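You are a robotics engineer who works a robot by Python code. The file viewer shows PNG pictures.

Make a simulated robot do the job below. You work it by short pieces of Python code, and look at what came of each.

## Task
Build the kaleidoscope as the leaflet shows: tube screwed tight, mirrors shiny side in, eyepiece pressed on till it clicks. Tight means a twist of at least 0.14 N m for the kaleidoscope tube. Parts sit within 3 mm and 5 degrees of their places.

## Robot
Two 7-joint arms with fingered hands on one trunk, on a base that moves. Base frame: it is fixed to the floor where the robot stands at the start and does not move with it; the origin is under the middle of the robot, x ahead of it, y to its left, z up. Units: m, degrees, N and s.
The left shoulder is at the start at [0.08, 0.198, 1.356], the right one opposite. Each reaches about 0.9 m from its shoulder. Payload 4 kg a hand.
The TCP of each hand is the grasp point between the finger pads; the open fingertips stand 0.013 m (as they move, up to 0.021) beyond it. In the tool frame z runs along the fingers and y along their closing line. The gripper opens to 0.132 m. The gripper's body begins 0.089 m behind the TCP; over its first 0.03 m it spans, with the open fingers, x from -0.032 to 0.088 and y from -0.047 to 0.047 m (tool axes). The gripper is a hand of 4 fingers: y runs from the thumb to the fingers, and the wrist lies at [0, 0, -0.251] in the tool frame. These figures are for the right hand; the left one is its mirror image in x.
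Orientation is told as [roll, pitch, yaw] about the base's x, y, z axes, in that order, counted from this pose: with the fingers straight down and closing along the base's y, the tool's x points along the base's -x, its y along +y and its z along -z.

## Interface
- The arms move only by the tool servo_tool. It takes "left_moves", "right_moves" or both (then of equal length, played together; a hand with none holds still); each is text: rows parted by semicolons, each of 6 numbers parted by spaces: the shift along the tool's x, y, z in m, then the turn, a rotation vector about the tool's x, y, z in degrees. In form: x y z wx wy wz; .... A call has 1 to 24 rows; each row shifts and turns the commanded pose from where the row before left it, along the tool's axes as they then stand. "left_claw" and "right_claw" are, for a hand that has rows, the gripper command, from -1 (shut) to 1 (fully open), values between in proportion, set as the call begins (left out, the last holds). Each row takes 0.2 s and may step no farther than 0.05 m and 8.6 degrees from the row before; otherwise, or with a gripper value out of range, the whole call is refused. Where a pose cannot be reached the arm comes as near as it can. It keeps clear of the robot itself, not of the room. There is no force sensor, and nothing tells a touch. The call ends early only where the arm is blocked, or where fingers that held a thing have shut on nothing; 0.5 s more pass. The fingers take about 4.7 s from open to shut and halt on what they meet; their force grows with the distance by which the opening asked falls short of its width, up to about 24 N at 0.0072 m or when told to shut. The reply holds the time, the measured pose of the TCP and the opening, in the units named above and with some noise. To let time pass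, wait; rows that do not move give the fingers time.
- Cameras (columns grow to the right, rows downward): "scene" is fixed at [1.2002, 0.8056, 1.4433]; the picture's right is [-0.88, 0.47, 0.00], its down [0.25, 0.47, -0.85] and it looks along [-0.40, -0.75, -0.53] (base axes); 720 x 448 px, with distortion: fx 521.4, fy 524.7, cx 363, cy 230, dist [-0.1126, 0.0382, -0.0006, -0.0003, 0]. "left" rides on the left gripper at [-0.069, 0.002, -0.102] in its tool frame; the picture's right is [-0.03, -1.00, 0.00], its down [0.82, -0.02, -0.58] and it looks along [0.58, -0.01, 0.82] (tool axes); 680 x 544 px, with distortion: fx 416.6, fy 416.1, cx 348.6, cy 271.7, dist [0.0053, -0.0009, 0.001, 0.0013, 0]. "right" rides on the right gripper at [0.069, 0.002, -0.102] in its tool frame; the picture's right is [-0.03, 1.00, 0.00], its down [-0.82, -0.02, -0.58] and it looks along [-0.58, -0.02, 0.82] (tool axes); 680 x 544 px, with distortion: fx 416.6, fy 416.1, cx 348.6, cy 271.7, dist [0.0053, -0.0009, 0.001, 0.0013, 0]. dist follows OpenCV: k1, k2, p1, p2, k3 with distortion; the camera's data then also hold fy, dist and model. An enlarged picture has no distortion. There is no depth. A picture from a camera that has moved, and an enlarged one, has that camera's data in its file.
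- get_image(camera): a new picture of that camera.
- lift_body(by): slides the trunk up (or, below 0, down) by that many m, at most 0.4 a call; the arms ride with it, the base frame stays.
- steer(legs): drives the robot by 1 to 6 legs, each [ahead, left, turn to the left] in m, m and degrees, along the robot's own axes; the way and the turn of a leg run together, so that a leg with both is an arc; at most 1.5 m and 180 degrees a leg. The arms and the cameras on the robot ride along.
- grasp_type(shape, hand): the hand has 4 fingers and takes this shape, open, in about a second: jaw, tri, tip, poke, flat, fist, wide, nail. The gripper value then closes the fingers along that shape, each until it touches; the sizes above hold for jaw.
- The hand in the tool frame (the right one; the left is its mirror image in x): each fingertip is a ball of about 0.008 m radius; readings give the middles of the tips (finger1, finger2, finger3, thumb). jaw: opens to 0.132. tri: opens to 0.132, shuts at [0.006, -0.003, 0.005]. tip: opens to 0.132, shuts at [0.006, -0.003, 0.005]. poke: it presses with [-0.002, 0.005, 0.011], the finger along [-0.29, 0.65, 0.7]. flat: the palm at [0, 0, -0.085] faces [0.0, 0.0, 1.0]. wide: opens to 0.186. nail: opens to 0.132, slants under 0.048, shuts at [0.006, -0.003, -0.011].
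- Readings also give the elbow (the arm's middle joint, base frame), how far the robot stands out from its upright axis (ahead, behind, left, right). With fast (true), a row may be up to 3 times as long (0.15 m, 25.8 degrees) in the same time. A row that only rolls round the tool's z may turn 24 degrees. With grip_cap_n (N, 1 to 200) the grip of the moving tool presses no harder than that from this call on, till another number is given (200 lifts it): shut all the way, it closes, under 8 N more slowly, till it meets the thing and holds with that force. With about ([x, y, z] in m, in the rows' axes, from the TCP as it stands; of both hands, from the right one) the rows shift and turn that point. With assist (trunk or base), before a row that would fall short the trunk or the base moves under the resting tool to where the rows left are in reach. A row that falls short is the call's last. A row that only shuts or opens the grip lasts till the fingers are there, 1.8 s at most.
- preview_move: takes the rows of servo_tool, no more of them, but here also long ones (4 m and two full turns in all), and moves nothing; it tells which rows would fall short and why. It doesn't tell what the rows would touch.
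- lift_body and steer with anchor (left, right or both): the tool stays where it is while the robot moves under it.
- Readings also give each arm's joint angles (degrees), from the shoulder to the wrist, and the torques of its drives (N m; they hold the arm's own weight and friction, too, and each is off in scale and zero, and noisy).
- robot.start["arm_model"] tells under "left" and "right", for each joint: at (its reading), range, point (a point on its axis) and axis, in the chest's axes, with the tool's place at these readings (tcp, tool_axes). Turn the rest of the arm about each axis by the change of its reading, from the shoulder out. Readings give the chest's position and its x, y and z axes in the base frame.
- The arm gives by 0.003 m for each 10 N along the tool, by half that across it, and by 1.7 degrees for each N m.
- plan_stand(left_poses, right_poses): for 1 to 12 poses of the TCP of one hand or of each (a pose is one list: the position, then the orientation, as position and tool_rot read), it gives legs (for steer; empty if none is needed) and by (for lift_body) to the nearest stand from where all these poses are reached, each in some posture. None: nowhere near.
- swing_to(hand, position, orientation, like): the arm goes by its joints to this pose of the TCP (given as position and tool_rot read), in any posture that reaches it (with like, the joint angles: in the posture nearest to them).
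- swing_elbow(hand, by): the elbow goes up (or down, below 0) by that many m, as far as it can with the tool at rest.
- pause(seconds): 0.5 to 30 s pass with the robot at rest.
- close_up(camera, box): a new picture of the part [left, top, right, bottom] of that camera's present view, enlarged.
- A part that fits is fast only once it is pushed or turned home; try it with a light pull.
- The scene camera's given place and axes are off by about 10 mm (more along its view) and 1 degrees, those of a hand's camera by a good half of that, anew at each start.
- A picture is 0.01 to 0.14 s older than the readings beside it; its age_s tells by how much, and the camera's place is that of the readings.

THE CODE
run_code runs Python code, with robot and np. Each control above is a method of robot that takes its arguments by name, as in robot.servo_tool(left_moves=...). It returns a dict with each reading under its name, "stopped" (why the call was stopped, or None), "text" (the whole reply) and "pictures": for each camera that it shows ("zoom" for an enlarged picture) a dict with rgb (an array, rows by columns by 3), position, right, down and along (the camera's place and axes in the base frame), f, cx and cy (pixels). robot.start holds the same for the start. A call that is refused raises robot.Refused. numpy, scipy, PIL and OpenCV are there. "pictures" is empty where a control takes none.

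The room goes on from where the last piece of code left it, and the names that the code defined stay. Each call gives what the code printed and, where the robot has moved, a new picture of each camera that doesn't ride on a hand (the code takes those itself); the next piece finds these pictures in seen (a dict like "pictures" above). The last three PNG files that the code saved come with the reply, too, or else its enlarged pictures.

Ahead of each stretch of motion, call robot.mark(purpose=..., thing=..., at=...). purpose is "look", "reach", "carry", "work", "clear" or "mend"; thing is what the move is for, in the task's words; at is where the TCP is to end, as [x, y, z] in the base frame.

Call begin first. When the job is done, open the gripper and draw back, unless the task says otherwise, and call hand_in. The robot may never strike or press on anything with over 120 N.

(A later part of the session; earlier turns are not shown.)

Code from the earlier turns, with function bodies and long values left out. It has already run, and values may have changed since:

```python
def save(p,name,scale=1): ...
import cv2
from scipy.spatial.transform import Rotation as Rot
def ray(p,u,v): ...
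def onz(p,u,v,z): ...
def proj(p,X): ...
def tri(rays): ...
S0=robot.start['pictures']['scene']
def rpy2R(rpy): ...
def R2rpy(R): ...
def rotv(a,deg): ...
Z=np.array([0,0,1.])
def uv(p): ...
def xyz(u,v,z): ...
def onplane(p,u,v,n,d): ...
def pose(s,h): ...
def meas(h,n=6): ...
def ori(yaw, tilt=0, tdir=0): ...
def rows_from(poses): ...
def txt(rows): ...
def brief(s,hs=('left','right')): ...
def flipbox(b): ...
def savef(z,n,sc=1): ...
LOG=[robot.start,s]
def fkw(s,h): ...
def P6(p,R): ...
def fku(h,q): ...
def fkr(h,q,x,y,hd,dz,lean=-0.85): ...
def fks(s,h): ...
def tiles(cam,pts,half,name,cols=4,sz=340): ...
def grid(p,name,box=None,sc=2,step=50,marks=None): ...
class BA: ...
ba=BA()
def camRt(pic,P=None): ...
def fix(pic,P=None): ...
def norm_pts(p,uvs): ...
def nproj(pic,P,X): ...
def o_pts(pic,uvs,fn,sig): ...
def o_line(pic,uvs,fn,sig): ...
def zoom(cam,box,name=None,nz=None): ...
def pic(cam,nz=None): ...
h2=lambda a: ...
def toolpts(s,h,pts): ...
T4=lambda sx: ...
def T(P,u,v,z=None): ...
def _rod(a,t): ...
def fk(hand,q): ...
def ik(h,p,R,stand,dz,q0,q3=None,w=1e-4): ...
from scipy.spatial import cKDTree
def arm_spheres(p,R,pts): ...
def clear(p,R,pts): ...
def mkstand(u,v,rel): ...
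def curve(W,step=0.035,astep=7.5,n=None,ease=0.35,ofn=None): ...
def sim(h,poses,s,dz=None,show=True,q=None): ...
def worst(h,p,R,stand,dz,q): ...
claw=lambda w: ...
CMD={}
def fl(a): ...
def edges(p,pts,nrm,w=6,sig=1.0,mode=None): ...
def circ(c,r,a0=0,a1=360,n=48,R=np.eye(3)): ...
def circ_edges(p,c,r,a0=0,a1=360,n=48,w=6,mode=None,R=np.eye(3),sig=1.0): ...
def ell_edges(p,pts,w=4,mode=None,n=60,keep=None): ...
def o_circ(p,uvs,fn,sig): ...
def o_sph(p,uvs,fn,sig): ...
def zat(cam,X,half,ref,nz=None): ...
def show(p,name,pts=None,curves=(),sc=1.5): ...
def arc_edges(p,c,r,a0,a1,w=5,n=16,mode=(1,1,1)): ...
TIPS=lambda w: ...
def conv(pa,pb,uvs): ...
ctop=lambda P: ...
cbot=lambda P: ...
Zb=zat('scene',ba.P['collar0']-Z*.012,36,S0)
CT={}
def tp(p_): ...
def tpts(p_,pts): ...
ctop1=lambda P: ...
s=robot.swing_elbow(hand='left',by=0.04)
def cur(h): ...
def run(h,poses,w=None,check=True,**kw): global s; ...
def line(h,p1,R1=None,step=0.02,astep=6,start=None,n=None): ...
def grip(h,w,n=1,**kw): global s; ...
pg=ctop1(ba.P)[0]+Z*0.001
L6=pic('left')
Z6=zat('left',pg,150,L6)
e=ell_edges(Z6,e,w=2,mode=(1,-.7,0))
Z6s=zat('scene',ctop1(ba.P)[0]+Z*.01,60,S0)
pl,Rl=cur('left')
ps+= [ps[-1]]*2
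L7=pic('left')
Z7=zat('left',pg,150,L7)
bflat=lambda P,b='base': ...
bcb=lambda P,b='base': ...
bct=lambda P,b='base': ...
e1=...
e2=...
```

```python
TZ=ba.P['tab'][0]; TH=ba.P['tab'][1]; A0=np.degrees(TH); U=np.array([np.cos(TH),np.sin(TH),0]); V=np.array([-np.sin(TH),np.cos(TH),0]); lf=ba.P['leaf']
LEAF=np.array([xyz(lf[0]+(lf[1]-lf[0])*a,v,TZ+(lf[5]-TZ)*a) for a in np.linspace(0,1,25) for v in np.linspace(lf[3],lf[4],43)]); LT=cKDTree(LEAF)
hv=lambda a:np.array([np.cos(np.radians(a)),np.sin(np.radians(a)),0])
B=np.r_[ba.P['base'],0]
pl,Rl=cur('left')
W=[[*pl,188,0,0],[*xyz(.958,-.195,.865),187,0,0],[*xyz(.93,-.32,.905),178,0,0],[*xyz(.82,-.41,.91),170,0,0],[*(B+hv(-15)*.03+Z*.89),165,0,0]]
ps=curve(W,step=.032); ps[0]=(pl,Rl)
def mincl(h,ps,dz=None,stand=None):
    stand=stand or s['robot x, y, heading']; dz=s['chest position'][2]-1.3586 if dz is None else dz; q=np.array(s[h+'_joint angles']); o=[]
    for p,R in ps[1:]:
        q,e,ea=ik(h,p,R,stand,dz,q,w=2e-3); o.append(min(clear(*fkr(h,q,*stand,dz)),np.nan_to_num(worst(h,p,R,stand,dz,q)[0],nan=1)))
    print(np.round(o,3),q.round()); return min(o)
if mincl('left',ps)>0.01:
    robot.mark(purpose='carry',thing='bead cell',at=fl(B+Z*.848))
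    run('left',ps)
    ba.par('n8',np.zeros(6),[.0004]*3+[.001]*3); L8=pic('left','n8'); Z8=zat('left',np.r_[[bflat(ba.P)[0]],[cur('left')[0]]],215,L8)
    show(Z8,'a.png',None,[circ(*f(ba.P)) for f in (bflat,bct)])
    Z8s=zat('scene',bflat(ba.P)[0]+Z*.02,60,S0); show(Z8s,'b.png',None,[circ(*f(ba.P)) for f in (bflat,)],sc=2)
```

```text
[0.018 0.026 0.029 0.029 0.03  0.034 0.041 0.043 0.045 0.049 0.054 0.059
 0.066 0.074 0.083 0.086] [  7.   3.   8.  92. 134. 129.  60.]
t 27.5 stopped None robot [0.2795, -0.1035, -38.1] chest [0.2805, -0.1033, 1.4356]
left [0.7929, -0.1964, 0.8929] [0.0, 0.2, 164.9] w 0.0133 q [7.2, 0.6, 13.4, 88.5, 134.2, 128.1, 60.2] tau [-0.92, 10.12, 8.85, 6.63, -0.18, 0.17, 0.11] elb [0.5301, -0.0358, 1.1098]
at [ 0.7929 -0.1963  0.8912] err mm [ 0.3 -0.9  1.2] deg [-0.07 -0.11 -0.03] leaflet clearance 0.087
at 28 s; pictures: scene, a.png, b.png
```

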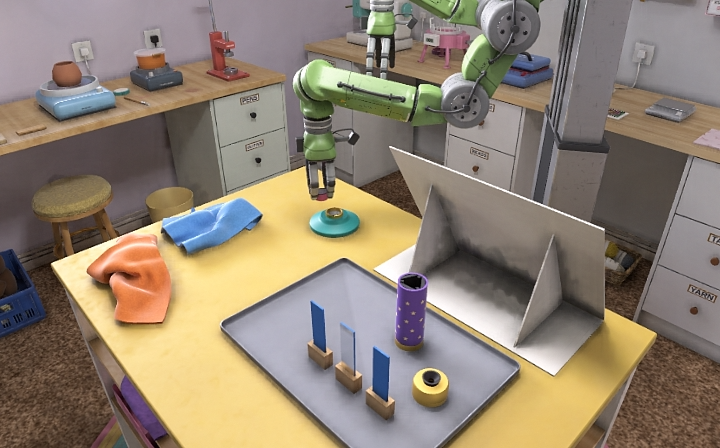

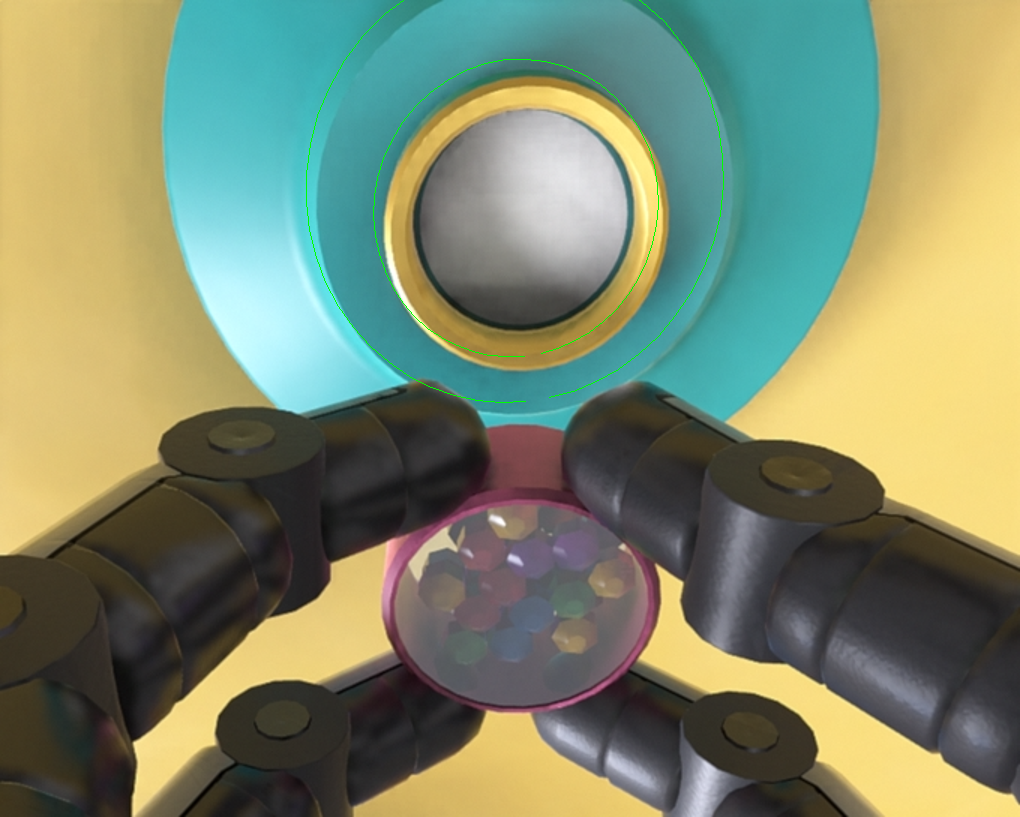

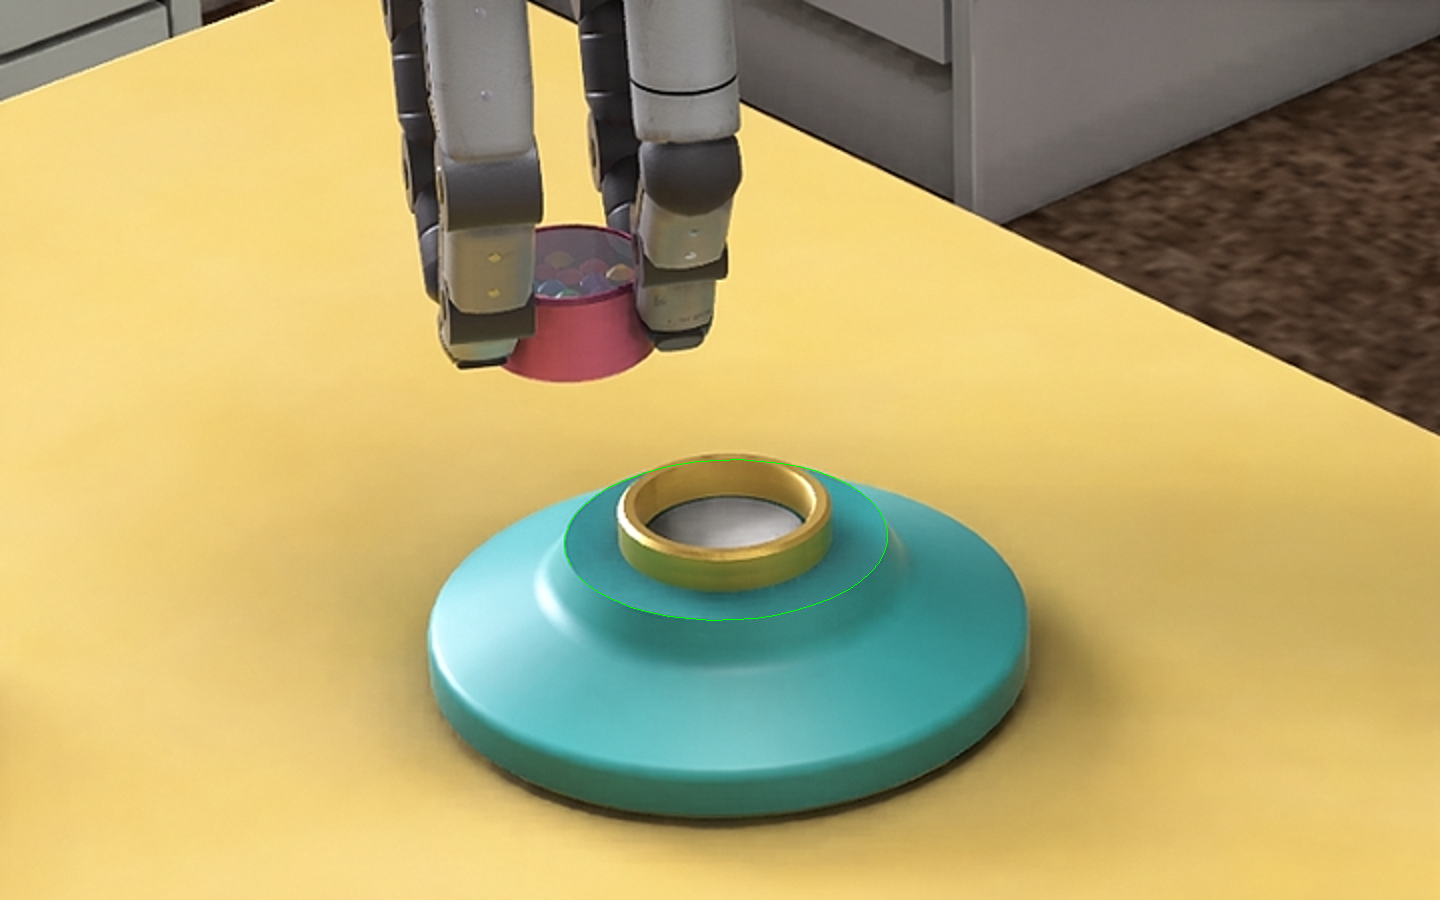

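```python
print(s['left_fingertips'])
ba.par('white',[0.017,0.0005],[1,0.001])
bwh=lambda P,b='base':(np.r_[P[b],P['tab'][0]+P['based'][1]+P['white'][1]],P['white'][0])
ew=ell_edges(Z8,np.array([(421,215),(525,110),(628,210),(522,324),(445,285),(600,288)])/1.5,w=3,mode=(-1,0,-.3),keep=lambda q:q[1]>105)
ec=ell_edges(Z8,np.array([(385,228),(530,76),(668,222),(522,370),(422,327),(630,322)])/1.5,w=3,mode=(-1,0,1),keep=lambda q:q[1]>120 and q[1]<185)
ews=ell_edges(Zb,h2([(599,400),(640,364),(725,348),(810,360),(858,391),(730,476),(640,458)]),w=2,mode=(-1,0,-.3),keep=lambda q:q[1]<193)
ba.obs['bw8']=o_circ(Z8,ew,bwh,.7); ba.obs['bc8']=o_circ(Z8,ec,bct,1); ba.obs['bws']=o_circ(Zb,ews,bwh,1)
# true tool pose of a hand picture, with its own noise term
def tpn(p_,P=None):
    P=ba.P if P is None else P
    camRt(p_,P); M=p_['_M']; c=P.get(p_.get('nz'),np.zeros(6)); t,Mc=CT[p_['cam']]
    R=M@cv2.Rodrigues(np.array(c[3:]))[0]@Mc.T; return p_['position']+M@c[:3]-R@t,R
def held(P,p_,n,d,r):
    p,R=tpn(p_,P); h=P[n]; a=np.array([h[3],h[4],1.]); a/=np.linalg.norm(a); return p+R@(h[:3]+a*d),r,R@a
ba.par('hc',[0,0,0.001,0,0],[.005]*3+[.03]*2)
eh=ell_edges(Z8,np.array([(394,605),(522,500),(648,605),(522,706),(430,535),(615,675)])/1.5,w=2,mode=(1,-1,0))
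ehs=ell_edges(Z8s,h2([(503,369),(530,378),(570,381),(615,374),(652,353),(570,300),(490,340)]),w=2,mode=(0,1,0),keep=lambda q:q[1]>178 and q[0]>254)
ba.obs['h8']=o_circ(Z8,eh,lambda P:held(P,Z8,'hc',0,P['celld'][0]),1); ba.obs['h8s']=o_circ(Z8s,ehs,lambda P:held(P,Z8,'hc',P['celld'][2],P['celld'][1]),.7)
ba.obs['h8b']=o_circ(Z8,np.array([(495,428),(525,424.5),(558,429)])/1.5-.3,lambda P:held(P,Z8,'hc',P['celld'][2],P['celld'][1]),1.5)
ba.solve()
for n in ('scene','left','base','based','white','hc','n8','tab'): print(n,ba.P[n].round(4),ba.sd[n].round(4))
show(Z8,'a.png',np.r_[ew,ec,eh],[circ(*f(ba.P)) for f in (bflat,bct,bwh)]+[circ(*held(ba.P,Z8,'hc',d,r_)[:2]) for d,r_ in ((0,.015),(.017,.017))])
show(Z8s,'b.png',ehs,[circ(*f(ba.P)) for f in (bflat,)]+[circ(*held(ba.P,Z8,'hc',d,r_)[:2]) for d,r_ in ((0,.015),(.017,.017))],sc=2)
B=np.r_[ba.P['base'],0]; cdir=fix(Zb)['position']-B; cdir[2]=0; cdir/=np.linalg.norm(cdir); side=np.cross(Z,cdir)
for q in [(457,420),(425,465),(405,490),(236,565),(231,590),(236,670),(1233,560),(1230,655)]:
    X=onplane(fix(Zb),*h2(q),cdir,B@cdir); print(q,round((X-B)@side,4),X[2].round(4))
for q in [(720,554),(720,637),(720,800),(720,815),(720,879)]:
    o,r_=ray(fix(Zb),*h2(q)); print(q,[(rr,round(onplane(fix(Zb),*h2(q),cdir,B@cdir+rr)[2],4)) for rr in (.032,.037,.058,.06)])
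```

```text
[[-0.0179, 0.0111, 0.004], [0.0183, 0.0094, 0.0043], [0.0179, -0.0119, 0.0041], [-0.0184, -0.0124, 0.0032]]
{'sR': 0.46, 'sL': 1.17, 'sL0': 0.93, 'Lf': 0.6, 'Rf': 0.37, 'cS': 0.52, 'cR': 0.49, 'cL': 0.98, 'tS': 0.71, 'tR': 1.07, 'tL': 0.28, 'lS': 0.97, 'lL': 0.62, 'lcL': 0.66, 'lcR': 0.31, 'leR': 1.07, 'leL': 0.53, 'dL': 0.43, 'dR': 0.41, 'b3_0': 0.58, 'b3_1': 0.76, 'b3_2': 0.47, 'b3_3': 0.51, 'bs3_1_-20': 0.82, 'bs3_0_-10': 0.11, 'bs3_2_130': 0.51, 'bs3_3_130': 0.73, 'bs3_3_0': 0.66, 'bs3_1_135': 0.28, 'c3i': 0.08, 'csi': 0.13, 'trayz': 1.48, 'csb': 0.8, 'csb2': 0.48, 'tc2': 0.78, 'tc2r': 0.29, 'tc2b': 0.52, 'te3': 0.23, 'cs4': 0.06, 'c4i': 0.16, 'c5i': 0.34, 'c6i': 0.17, 'bfs': 0.13, 'bcbs': 0.07, 'bcts': 0.39, 'link': 0.43, 'bw8': 0.17, 'bc8': 0.22, 'bws': 0.13, 'h8': 0.19, 'h8s': 0.23, 'h8b': 0.7}
scene [-0.0044 -0.003   0.0054  0.006  -0.0036  0.0001] [0.0017 0.0017 0.001  0.0017 0.0016 0.0008]
left [-0.0066 -0.0028  0.004  -0.0063 -0.0085 -0.0063] [0.0002 0.0002 0.0003 0.0019 0.0015 0.0011]
base [ 0.7651 -0.1863] [0.0004 0.0004]
based [0.032  0.0301 0.0212 0.0082 0.06   0.0182] [0.0002 0.0008 0.0001 0.0002 0.     0.    ]
white [0.016  0.0001] [0.0001 0.0002]
hc [ 0.0003 -0.001  -0.0006 -0.0104  0.0067] [0.0003 0.0001 0.0005 0.0165 0.0147]
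n8 [-0.     -0.0006 -0.0005  0.0006 -0.     -0.    ] [0.0004 0.0004 0.0004 0.001  0.001  0.001 ]
tab [ 0.798   0.2845  0.5079  1.2452 -0.7119  0.3061] [0.0008 0.0015 0.0011 0.0015 0.0014 0.0013]
(457, 420) -0.032 0.8289
(425, 465) -0.0361 0.8229
(405, 490) -0.0386 0.8195
(236, 565) -0.0592 0.81
(231, 590) -0.0599 0.8065
(236, 670) -0.06 0.7954
(1233, 560) 0.0601 0.8059
(1230, 655) 0.0596 0.7926
(720, 554) [(0.032, np.float64(0.828)), (0.037, np.float64(0.831)), (0.058, np.float64(0.8433)), (0.06, np.float64(0.8445))]
(720, 637) [(0.032, np.float64(0.8168)), (0.037, np.float64(0.8198)), (0.058, np.float64(0.8324)), (0.06, np.float64(0.8336))]
(720, 800) [(0.032, np.float64(0.7944)), (0.037, np.float64(0.7975)), (0.058, np.float64(0.8106)), (0.06, np.float64(0.8118))]
(720, 815) [(0.032, np.float64(0.7923)), (0.037, np.float64(0.7955)), (0.058, np.float64(0.8085)), (0.06, np.float64(0.8098))]
(720, 879) [(0.032, np.float64(0.7834)), (0.037, np.float64(0.7866)), (0.058, np.float64(0.7998)), (0.06, np.float64(0.8011))]
at 28 s; pictures: a.png, b.png
```

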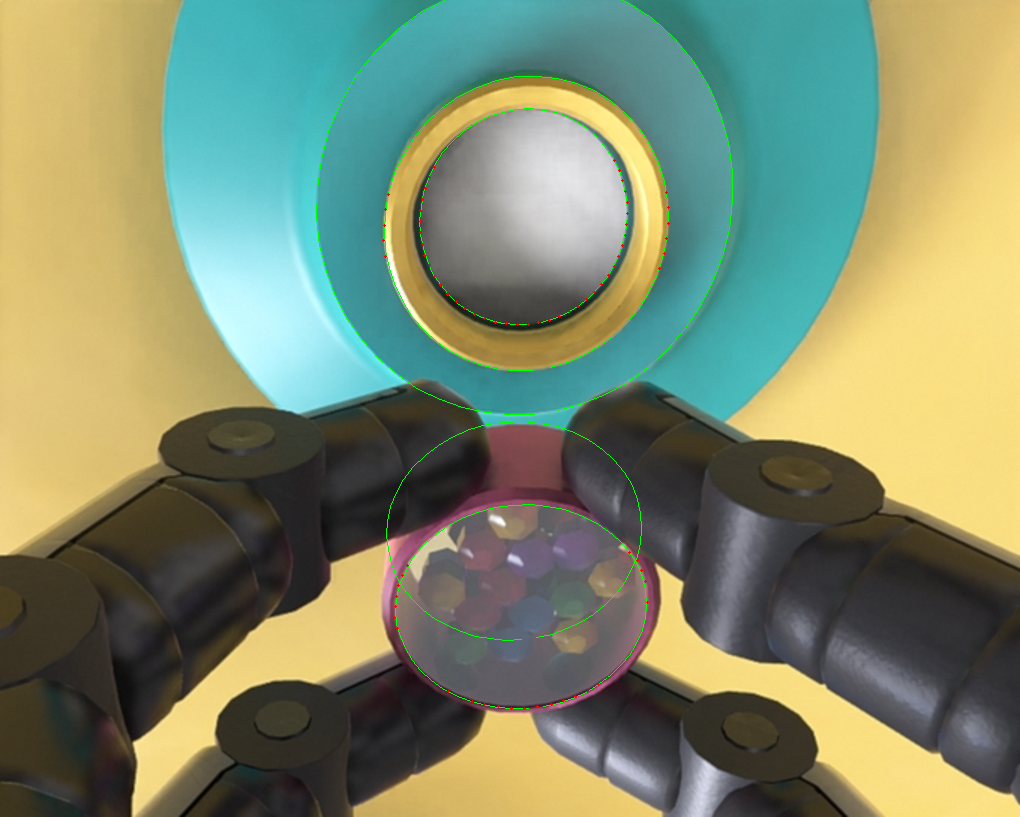

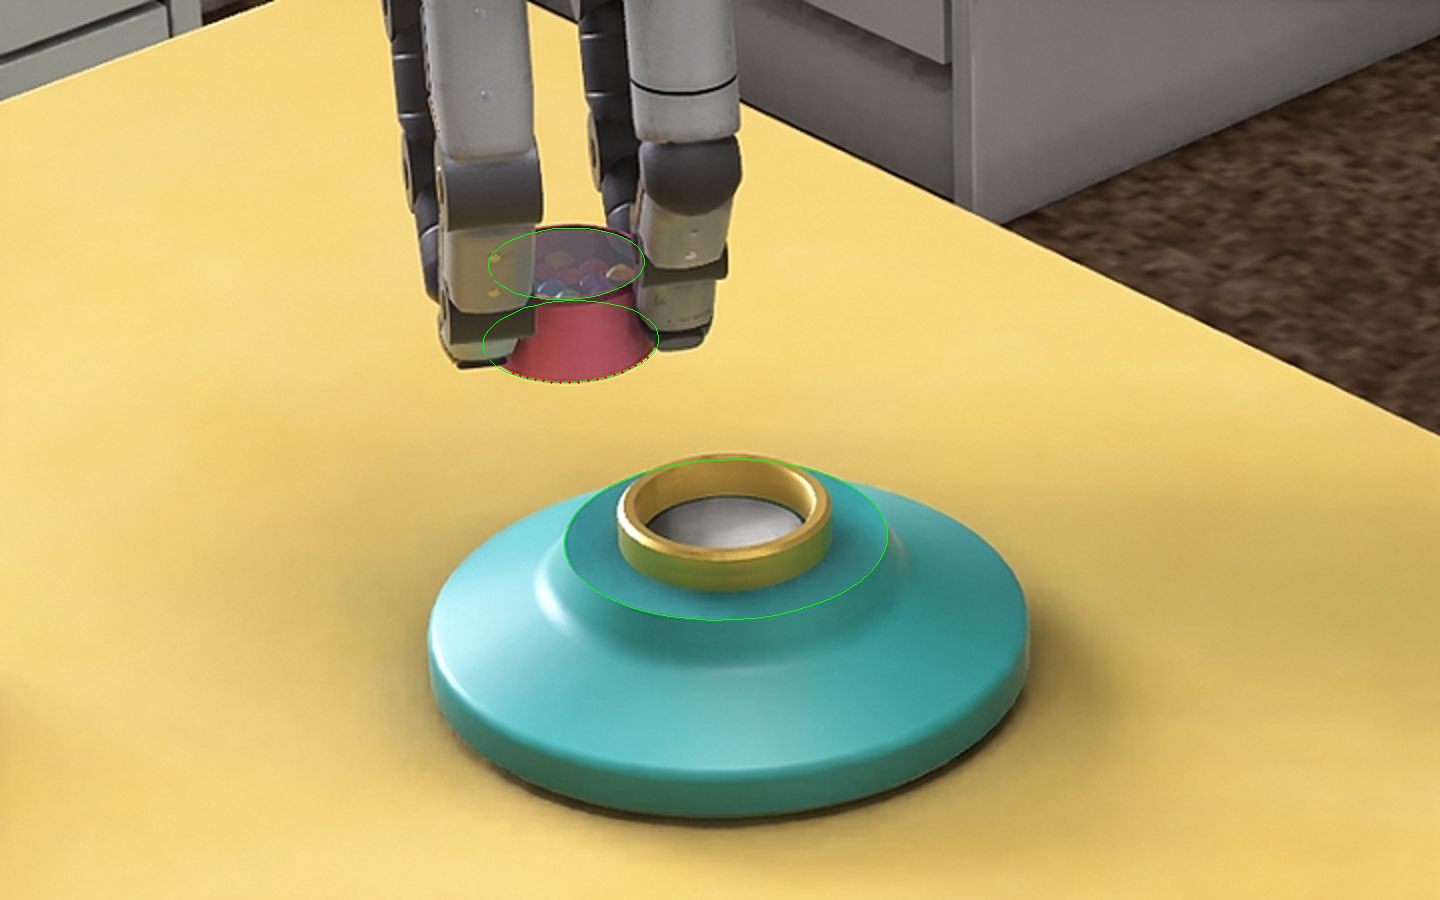

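```python
ZF=bflat(ba.P)[0][2]; ZC=ZF+ba.P['based'][3]
pl,Rl=tpn(Z8); Rt=ori(165); hb=Rl.T@(held(ba.P,Z8,'hc',.017,0)[0]-pl)
pt=B+Z*(ZC+.0025)-Rt@hb
ps=curve([[*pl,165,0,0],[*(pt+Z*.012),165,0,0],[*pt,165,0,0]],step=.012); ps[0]=(pl,Rl)
run('left',ps)
def newpic(n,h='left'):
    ba.par(n,np.zeros(6),[.0005]*3+[.001]*3); return pic(h,n)
L9=newpic('n9'); Z9=zat('left',np.r_[[bflat(ba.P)[0]],[cur('left')[0]]],170,L9); Z9s=zat('scene',bflat(ba.P)[0]+Z*.01,40,S0)
e=circ_edges(Z9,*bcb(ba.P),130,200,16,w=7,mode=(-1,0,1)); e2=circ_edges(Z9,*bflat(ba.P),105,225,24,w=6)
ba.obs['b9']=o_circ(Z9,e,bcb,.7); ba.obs['b9f']=o_circ(Z9,e2,bflat,1)
e3=circ_edges(Z9s,*held(ba.P,Z9,'hc',.017,.017)[:2],25,115,16,w=6,mode=(0,1,0)); ba.obs['h9s']=o_circ(Z9s,e3,lambda P:held(P,Z9,'hc',P['celld'][2],P['celld'][1]),1)
ba.solve(['n9'],['b9','b9f','h9s']); print(ba.P['n9'].round(4),'offset',(held(ba.P,Z9,'hc',.017,0)[0]-B-Z*ZC).round(4))
cv=[circ(*f(ba.P)) for f in (bflat,bct)]+[circ(*held(ba.P,Z9,'hc',d,r_)[:2]) for d,r_ in ((0,.015),(.017,.017))]
show(Z9,'a.png',np.r_[e,e2],cv); show(Z9s,'b.png',e3,cv[:1])
```

```text
t 29.2 stopped None robot [0.2795, -0.1035, -38.1] chest [0.2801, -0.1032, 1.4356]
left [0.7637, -0.185, 0.8545] [0.0, 0.2, 164.9] w 0.0134 q [6.3, -3.2, 9.9, 90.2, 139.5, 119.4, 66.4] tau [-1.31, 7.76, 8.16, 7.11, -0.14, 0.08, 0.19] elb [0.5036, -0.0216, 1.0994]
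at [ 0.7642 -0.1854  0.8537] err mm [-0.5  1.7 -1.5] deg [ 0.01 -0.1  -0.12] leaflet clearance 0.083
{'b9': 3.29, 'b9f': 1.49, 'h9s': 1.94}
[ 0.0007 -0.0005  0.0008  0.0002  0.0002 -0.0001] offset [-0.0003  0.0024 -0.    ]
at 29 s; pictures: scene, a.png, b.png
```

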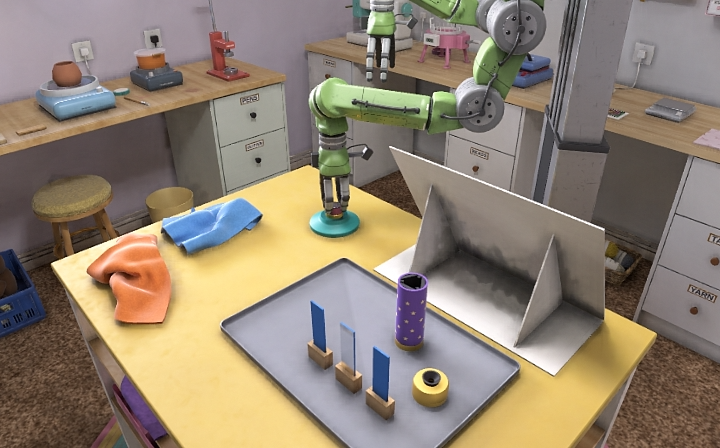

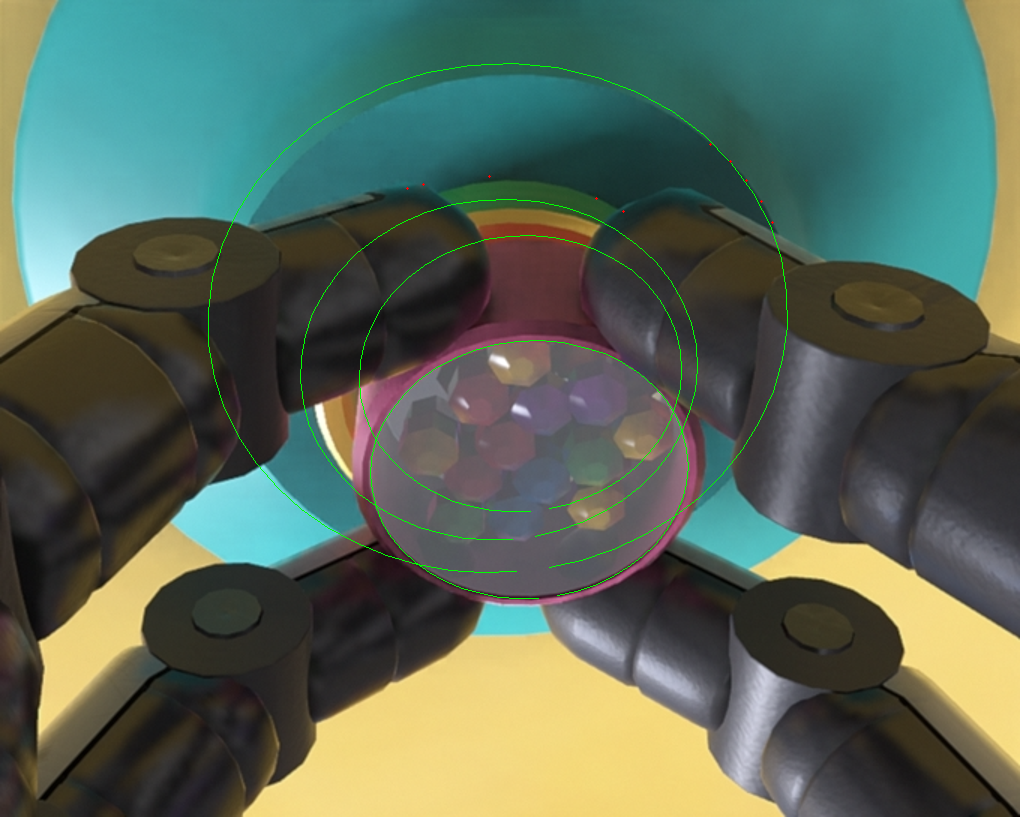

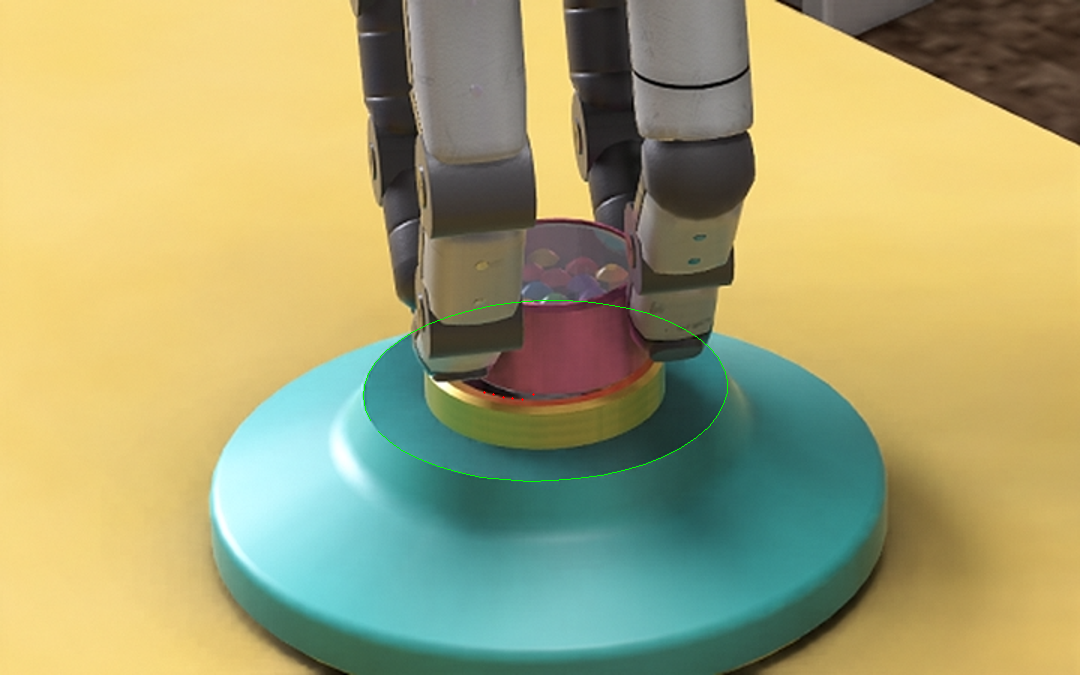

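```python
h15=lambda a:np.array(a,float)/1.5-0.5
ba.obs['b9']=o_circ(Z9,h15([(513,180),(470,185),(560,185)]),bcb,.7); ba.obs['b9f']=o_circ(Z9,h15([(515,74),(400,95),(280,182),(620,88)]),bflat,1.5)
ba.obs['b9t']=o_circ(Z9,h15([(515,209),(314,405),(330,450)]),bct,1)
ba.obs['h9s']=o_circ(Z9s,h15([(500,387),(530,393),(560,394),(600,386),(635,368)]),lambda P:held(P,Z9,'hc',P['celld'][2],P['celld'][1]),1)
ba.par('rim',[0.06,0.007],[.001,.003]); brim=lambda P,b='base':(np.r_[P[b],P['tab'][0]+P['rim'][1]],P['rim'][0])
e=np.r_[circ_edges(Z9,*brim(ba.P),100,130,10,w=14,mode=(1,0,-1)),circ_edges(Z9,*brim(ba.P),205,240,10,w=14,mode=(1,0,-1))]
ba.obs['b9r']=o_circ(Z9,e,brim,1)
ba.solve(['n9','rim'],['b9','b9f','b9t','h9s','b9r']); print(ba.P['n9'].round(4),ba.P['rim'],'offset',(held(ba.P,Z9,'hc',.017,0)[0]-B-Z*ZC).round(4))
cv=[circ(*f(ba.P)) for f in (bflat,bct)]+[circ(*held(ba.P,Z9,'hc',d,r_)[:2]) for d,r_ in ((0,.015),(.017,.017))]
show(Z9,'a.png',e,cv)
```

```text
{'b9': 0.44, 'b9f': 0.8, 'b9t': 0.65, 'h9s': 0.92, 'b9r': 0.34}
[-0.0005 -0.0011 -0.0004  0.0005 -0.0001 -0.    ] [0.06031703 0.00840327] offset [-0.0018  0.0015  0.0006]
at 29 s; pictures: a.png
```

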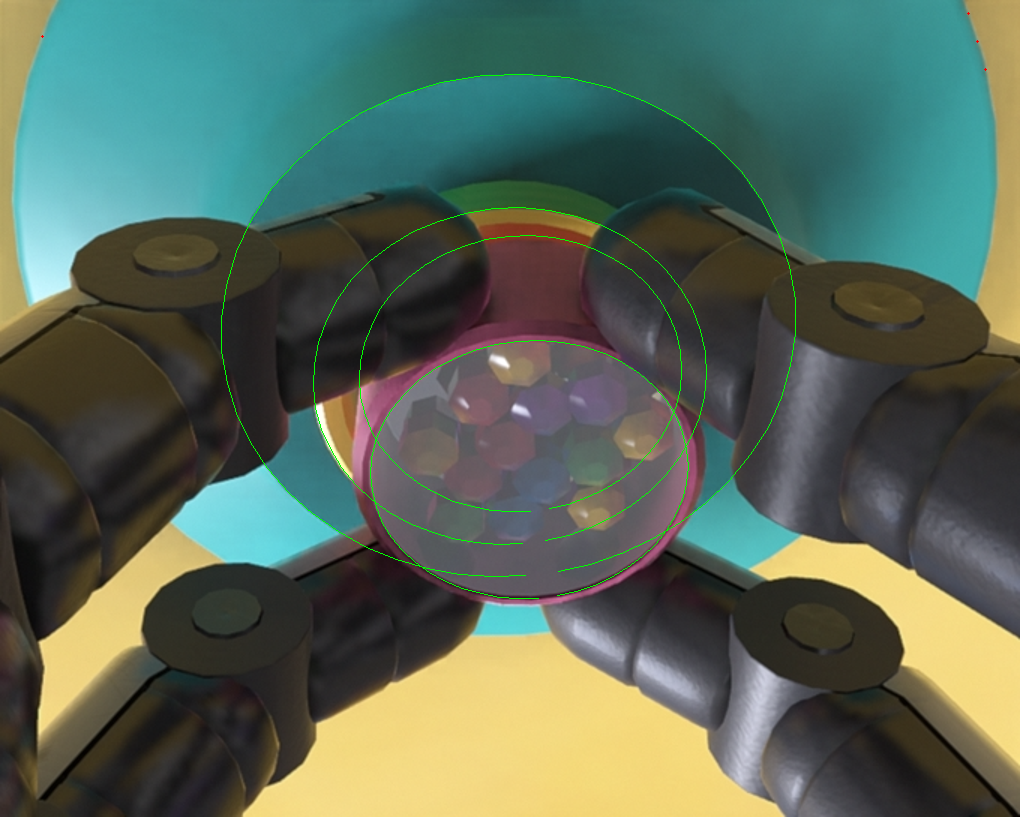

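```python
def rel(h,steps,w=None,rots=None,**kw):
    p,R=cur(h); ps=[(p,R)]
    for i,d in enumerate(steps):
        p=p+np.array(d,float)
        if rots is not None: R=Rot.from_rotvec(rots[i],degrees=True).as_matrix()@R
        ps.append((p,R))
    return run(h,ps,w=w,**kw)
rel('left',[[.0018,-.0015,0],[0,0,-.001],[0,0,-.002],[0,0,-.002]])
L10=newpic('n10'); Z10=zat('left',np.r_[[bflat(ba.P)[0]],[cur('left')[0]]],170,L10); Z10s=zat('scene',bflat(ba.P)[0]+Z*.01,40,S0)
show(Z10,'a.png',None,[circ(*f(ba.P)) for f in (bflat,)]); show(Z10s,'b.png',None,[circ(*f(ba.P)) for f in (bflat,)])
```

```text
t 30.5 stopped None robot [0.2795, -0.1035, -38.1] chest [0.2797, -0.1034, 1.4359]
left [0.7668, -0.1869, 0.8502] [-0.1, 0.3, 165.0] w 0.0134 q [6.3, -2.5, 9.5, 89.3, 140.1, 118.2, 67.1] tau [-1.64, 8.02, 7.55, 6.48, -0.26, -0.04, 0.11] elb [0.5052, -0.0246, 1.1005]
at [ 0.7657 -0.186   0.852 ] err mm [-0.3  0.9  3.3] deg [-0.06 -0.08  0.19] leaflet clearance 0.083
at 31 s; pictures: scene, a.png, b.png
```

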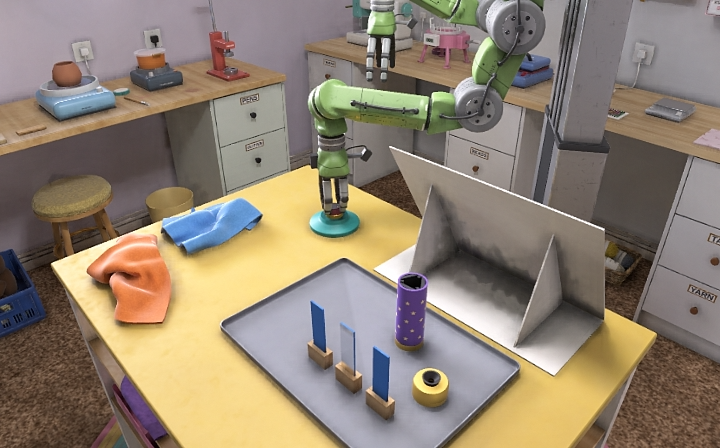

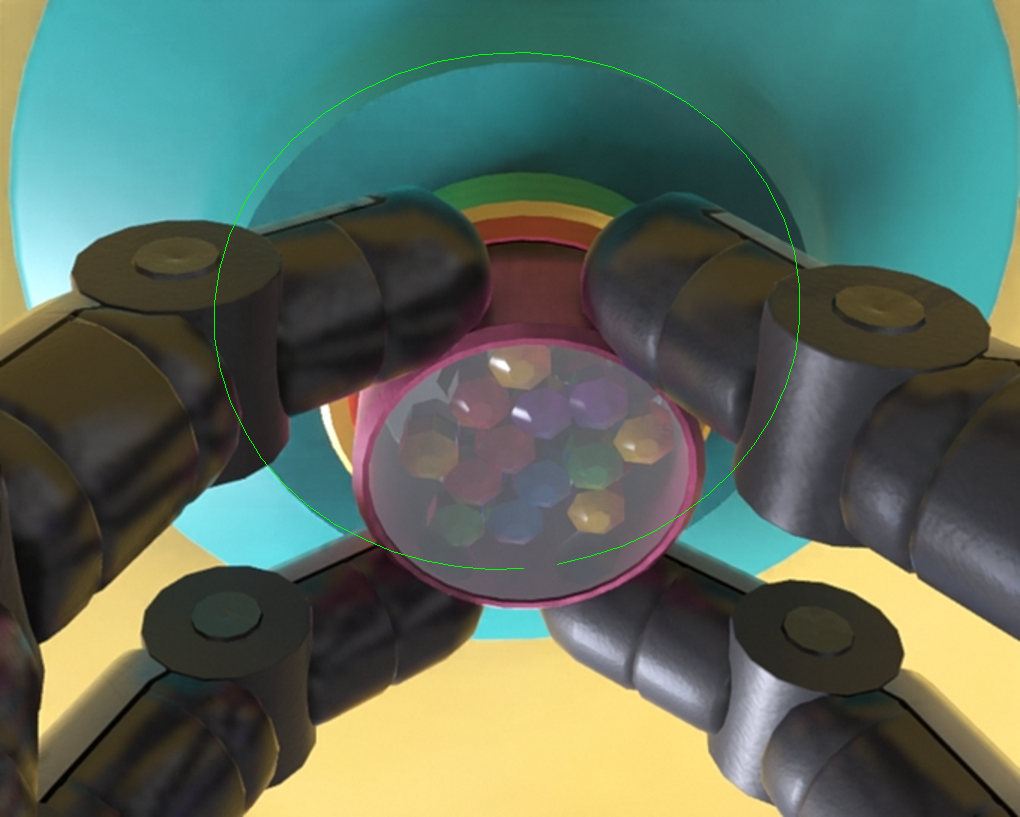

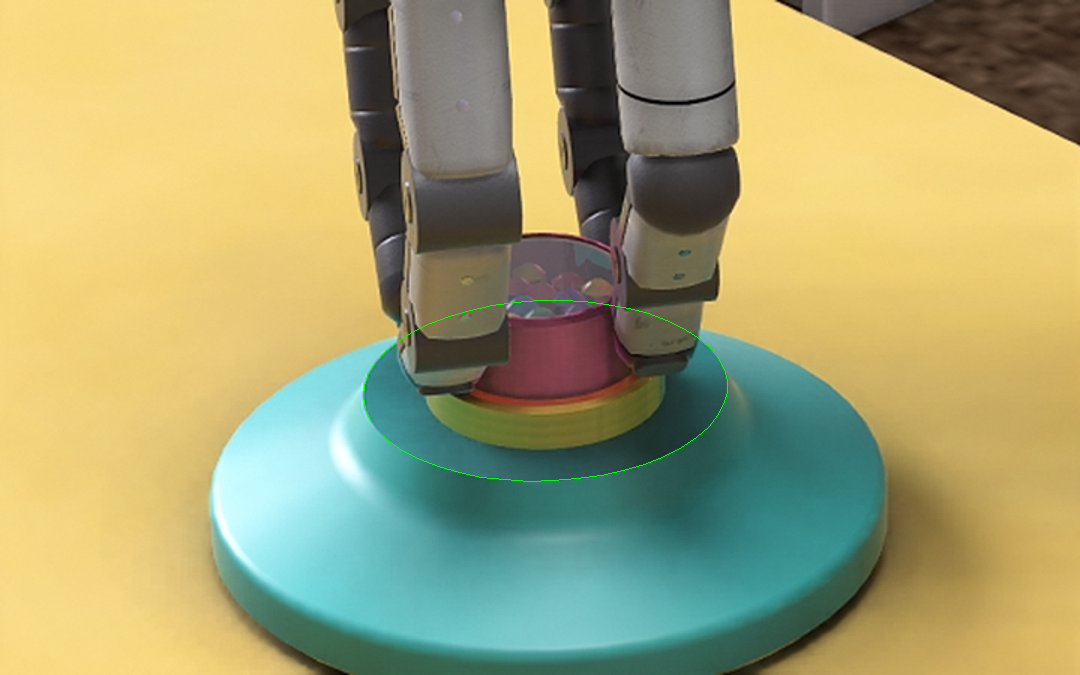

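```python
rel('left',[[0,0,-.0016]])
robot.mark(purpose='clear',thing='bead cell',at=fl(B+Z*.9))
grip('left',0.04)
L11=newpic('n11'); Z11=zat('left',np.r_[[bflat(ba.P)[0]],[cur('left')[0]]],170,L11); Z11s=zat('scene',bflat(ba.P)[0]+Z*.01,40,S0)
show(Z11,'a.png',None,[circ(*f(ba.P)) for f in (bflat,)]+[circ(B+Z*(ZF+.017),.015)]); show(Z11s,'b.png',None,[circ(*f(ba.P)) for f in (bflat,)]+[circ(B+Z*(ZF+.017),.015)])
```

```text
t 31.2 stopped None robot [0.2795, -0.1035, -38.1] chest [0.2795, -0.1032, 1.4359]
left [0.7667, -0.1869, 0.8501] [-0.1, 0.3, 165.0] w 0.0135 q [6.3, -2.5, 9.4, 89.3, 140.1, 118.1, 67.2] tau [-1.51, 7.16, 6.6, 5.63, -0.18, 0.0, 0.09] elb [0.5052, -0.0246, 1.1005]
at [ 0.7657 -0.186   0.8519] err mm [-0.  -0.   1.5] deg [-0.03 -0.04  0.02] leaflet clearance 0.082
t 33.4 stopped None robot [0.2795, -0.1035, -38.1] chest [0.2796, -0.104, 1.4361]
left [0.7665, -0.186, 0.8485] [0.0, 0.2, 164.9] w 0.0396 q [6.4, -2.5, 9.2, 89.0, 140.5, 117.6, 67.3] tau [-1.14, 8.01, 8.01, 6.71, -0.11, 0.03, 0.14] elb [0.5033, -0.0244, 1.1019]
[[-0.0181, 0.0277, 0.0049], [0.018, 0.0292, 0.0062], [0.0182, -0.0291, 0.0059], [-0.0172, -0.0281, 0.0052]]
at 33 s; pictures: scene, a.png, b.png
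```

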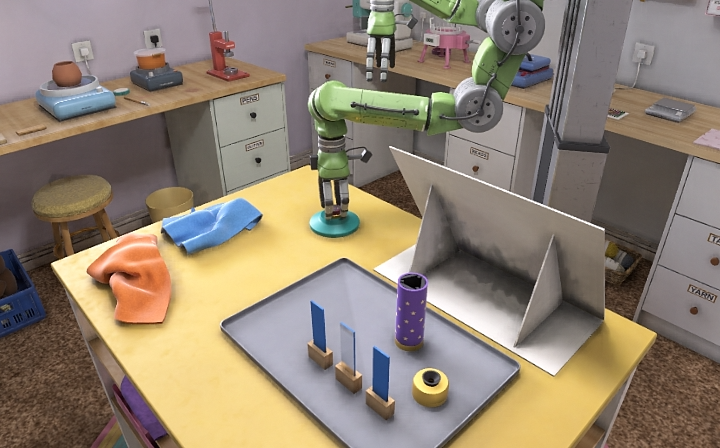

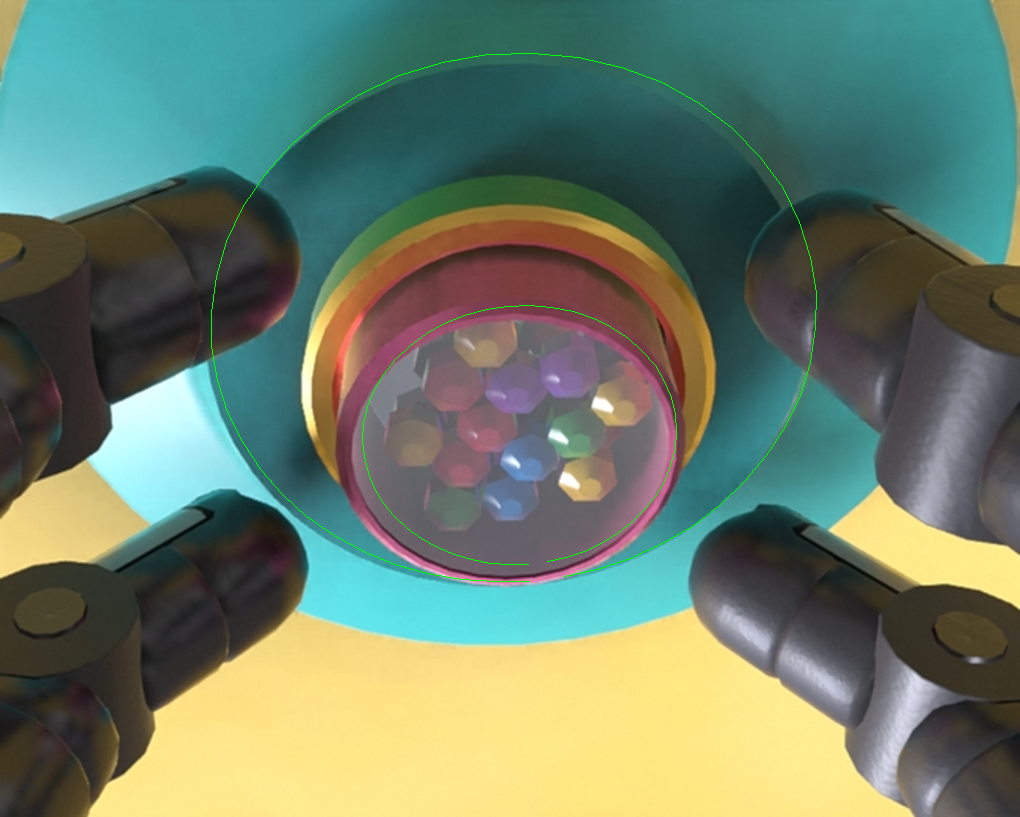

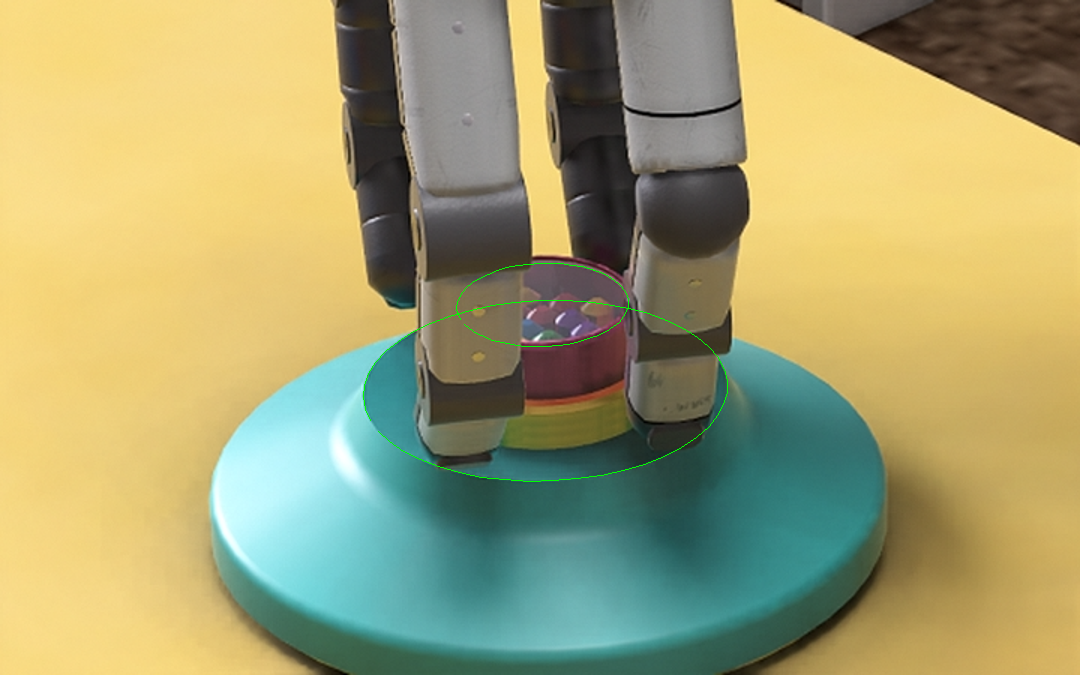

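```python
for n in list(ba.P):
    if n[0]=='n' and n[1:].isdigit(): ba.pri[n]=(np.zeros(6),np.array([.0007]*3+[.0015]*3))
def newpic(n,h='left'):
    ba.par(n,np.zeros(6),[.0007]*3+[.0015]*3); return pic(h,n)
Zt=zoom('scene',[345,268,480,352]); show(Zt,'a.png',sc=2)
Ztt=zoom('scene',[382,263,442,300]); show(Ztt,'b.png',sc=2)
pl,Rl=cur('left')
W=[[*pl,165,0,0],[*(pl+Z*.04),168,0,0],[*xyz(.76,-.36,1.04),200,0,0],[*xyz(.835,-.2,1.10),235,0,0],[*xyz(.849,-.03,1.04),265,0,0],[*xyz(.849,-.003,.97),270,0,0],[*xyz(.849,-.003,.905),270,0,0]]
ps=curve(W,step=.04); ps[0]=(pl,Rl); print(len(ps)); sim('left',ps,s)
```

```text
22
[ 0.683 -0.394  0.866] [  6.  -3.  11.  91. 137. 123.  66.] cl 0.087 worst 0.087 best 0.114 err 0.0000 0.0
[ 0.684 -0.394  0.904] [  6.  -4.  15.  95. 131. 134.  62.] cl 0.095 worst 0.093 best 0.125 err 0.0000 0.0
[ 0.696 -0.391  0.939] [  8.  -5.  20.  96. 123. 145.  58.] cl 0.096 worst 0.093 best 0.134 err 0.0000 0.0
[ 0.713 -0.386  0.972] [ 10.  -6.  29.  93. 114. 155.  54.] cl 0.096 worst 0.089 best 0.131 err 0.0000 0.0
[ 0.733 -0.378  1.003] [ 13.  -9.  40.  86. 107. 163.  51.] cl 0.097 worst 0.083 best 0.128 err 0.0000 0.0
[ 0.751 -0.368  1.028] [ 16. -12.  54.  77. 106. 164.  54.] cl 0.105 worst 0.080 best 0.128 err 0.0000 0.0
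[ 0.765 -0.353  1.047] [ 19. -16.  64.  70. 106. 164.  58.] cl 0.113 worst 0.076 best 0.126 err 0.0000 0.0
[ 0.781 -0.328  1.064] [ 23. -19.  72.  64. 106. 164.  60.] cl 0.121 worst 0.069 best 0.121 err 0.0000 0.0
[ 0.797 -0.297  1.079] [ 28. -21.  79.  60. 106. 163.  63.] cl 0.117 worst 0.064 best 0.117 err 0.0000 0.0
[ 0.811 -0.264  1.09 ] [ 34. -21.  83.  56. 106. 164.  63.] cl 0.118 worst 0.060 best 0.118 err 0.0000 0.0
[ 0.825 -0.23   1.098] [ 39. -21.  86.  54. 106. 164.  64.] cl 0.123 worst 0.055 best 0.123 err 0.0000 0.0
[ 0.836 -0.194  1.1  ] [ 45. -21.  86.  52. 107. 163.  66.] cl 0.131 worst 0.052 best 0.131 err 0.0000 0.0
[ 0.843 -0.158  1.096] [ 50. -20.  84.  53. 107. 163.  68.] cl 0.133 worst 0.050 best 0.133 err 0.0000 0.0
[ 0.847 -0.121  1.087] [ 55. -19.  81.  55. 108. 161.  71.] cl 0.128 worst 0.051 best 0.130 err 0.0000 0.0
[ 0.848 -0.086  1.074] [ 60. -17.  77.  56. 111. 159.  74.] cl 0.118 worst 0.051 best 0.124 err 0.0000 0.0
[ 0.849 -0.052  1.057] [ 65. -14.  71.  59. 113. 156.  78.] cl 0.104 worst 0.048 best 0.115 err 0.0000 0.0
[ 0.849 -0.024  1.033] [ 69. -12.  65.  60. 119. 149.  85.] cl 0.089 worst 0.041 best 0.105 err 0.0000 0.0
[ 0.849 -0.008  0.999] [ 71. -11.  61.  59. 127. 139.  93.] cl 0.073 worst 0.029 best 0.096 err 0.0000 0.0
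[ 0.849 -0.003  0.962] [ 72. -11.  57.  56. 133. 129. 100.] cl 0.056 worst 0.017 best 0.094 err 0.0000 0.0
[ 0.849 -0.003  0.924] [ 72.  -9.  52.  55. 138. 121. 105.] cl 0.035 worst 0.005 best 0.066 err 0.0000 0.0
[ 0.849 -0.003  0.905] [ 72.  -8.  49.  54. 141. 117. 107.] cl 0.024 worst -0.003 best 0.058 err 0.0000 0.0
at 33 s; pictures: a.png, b.png
```

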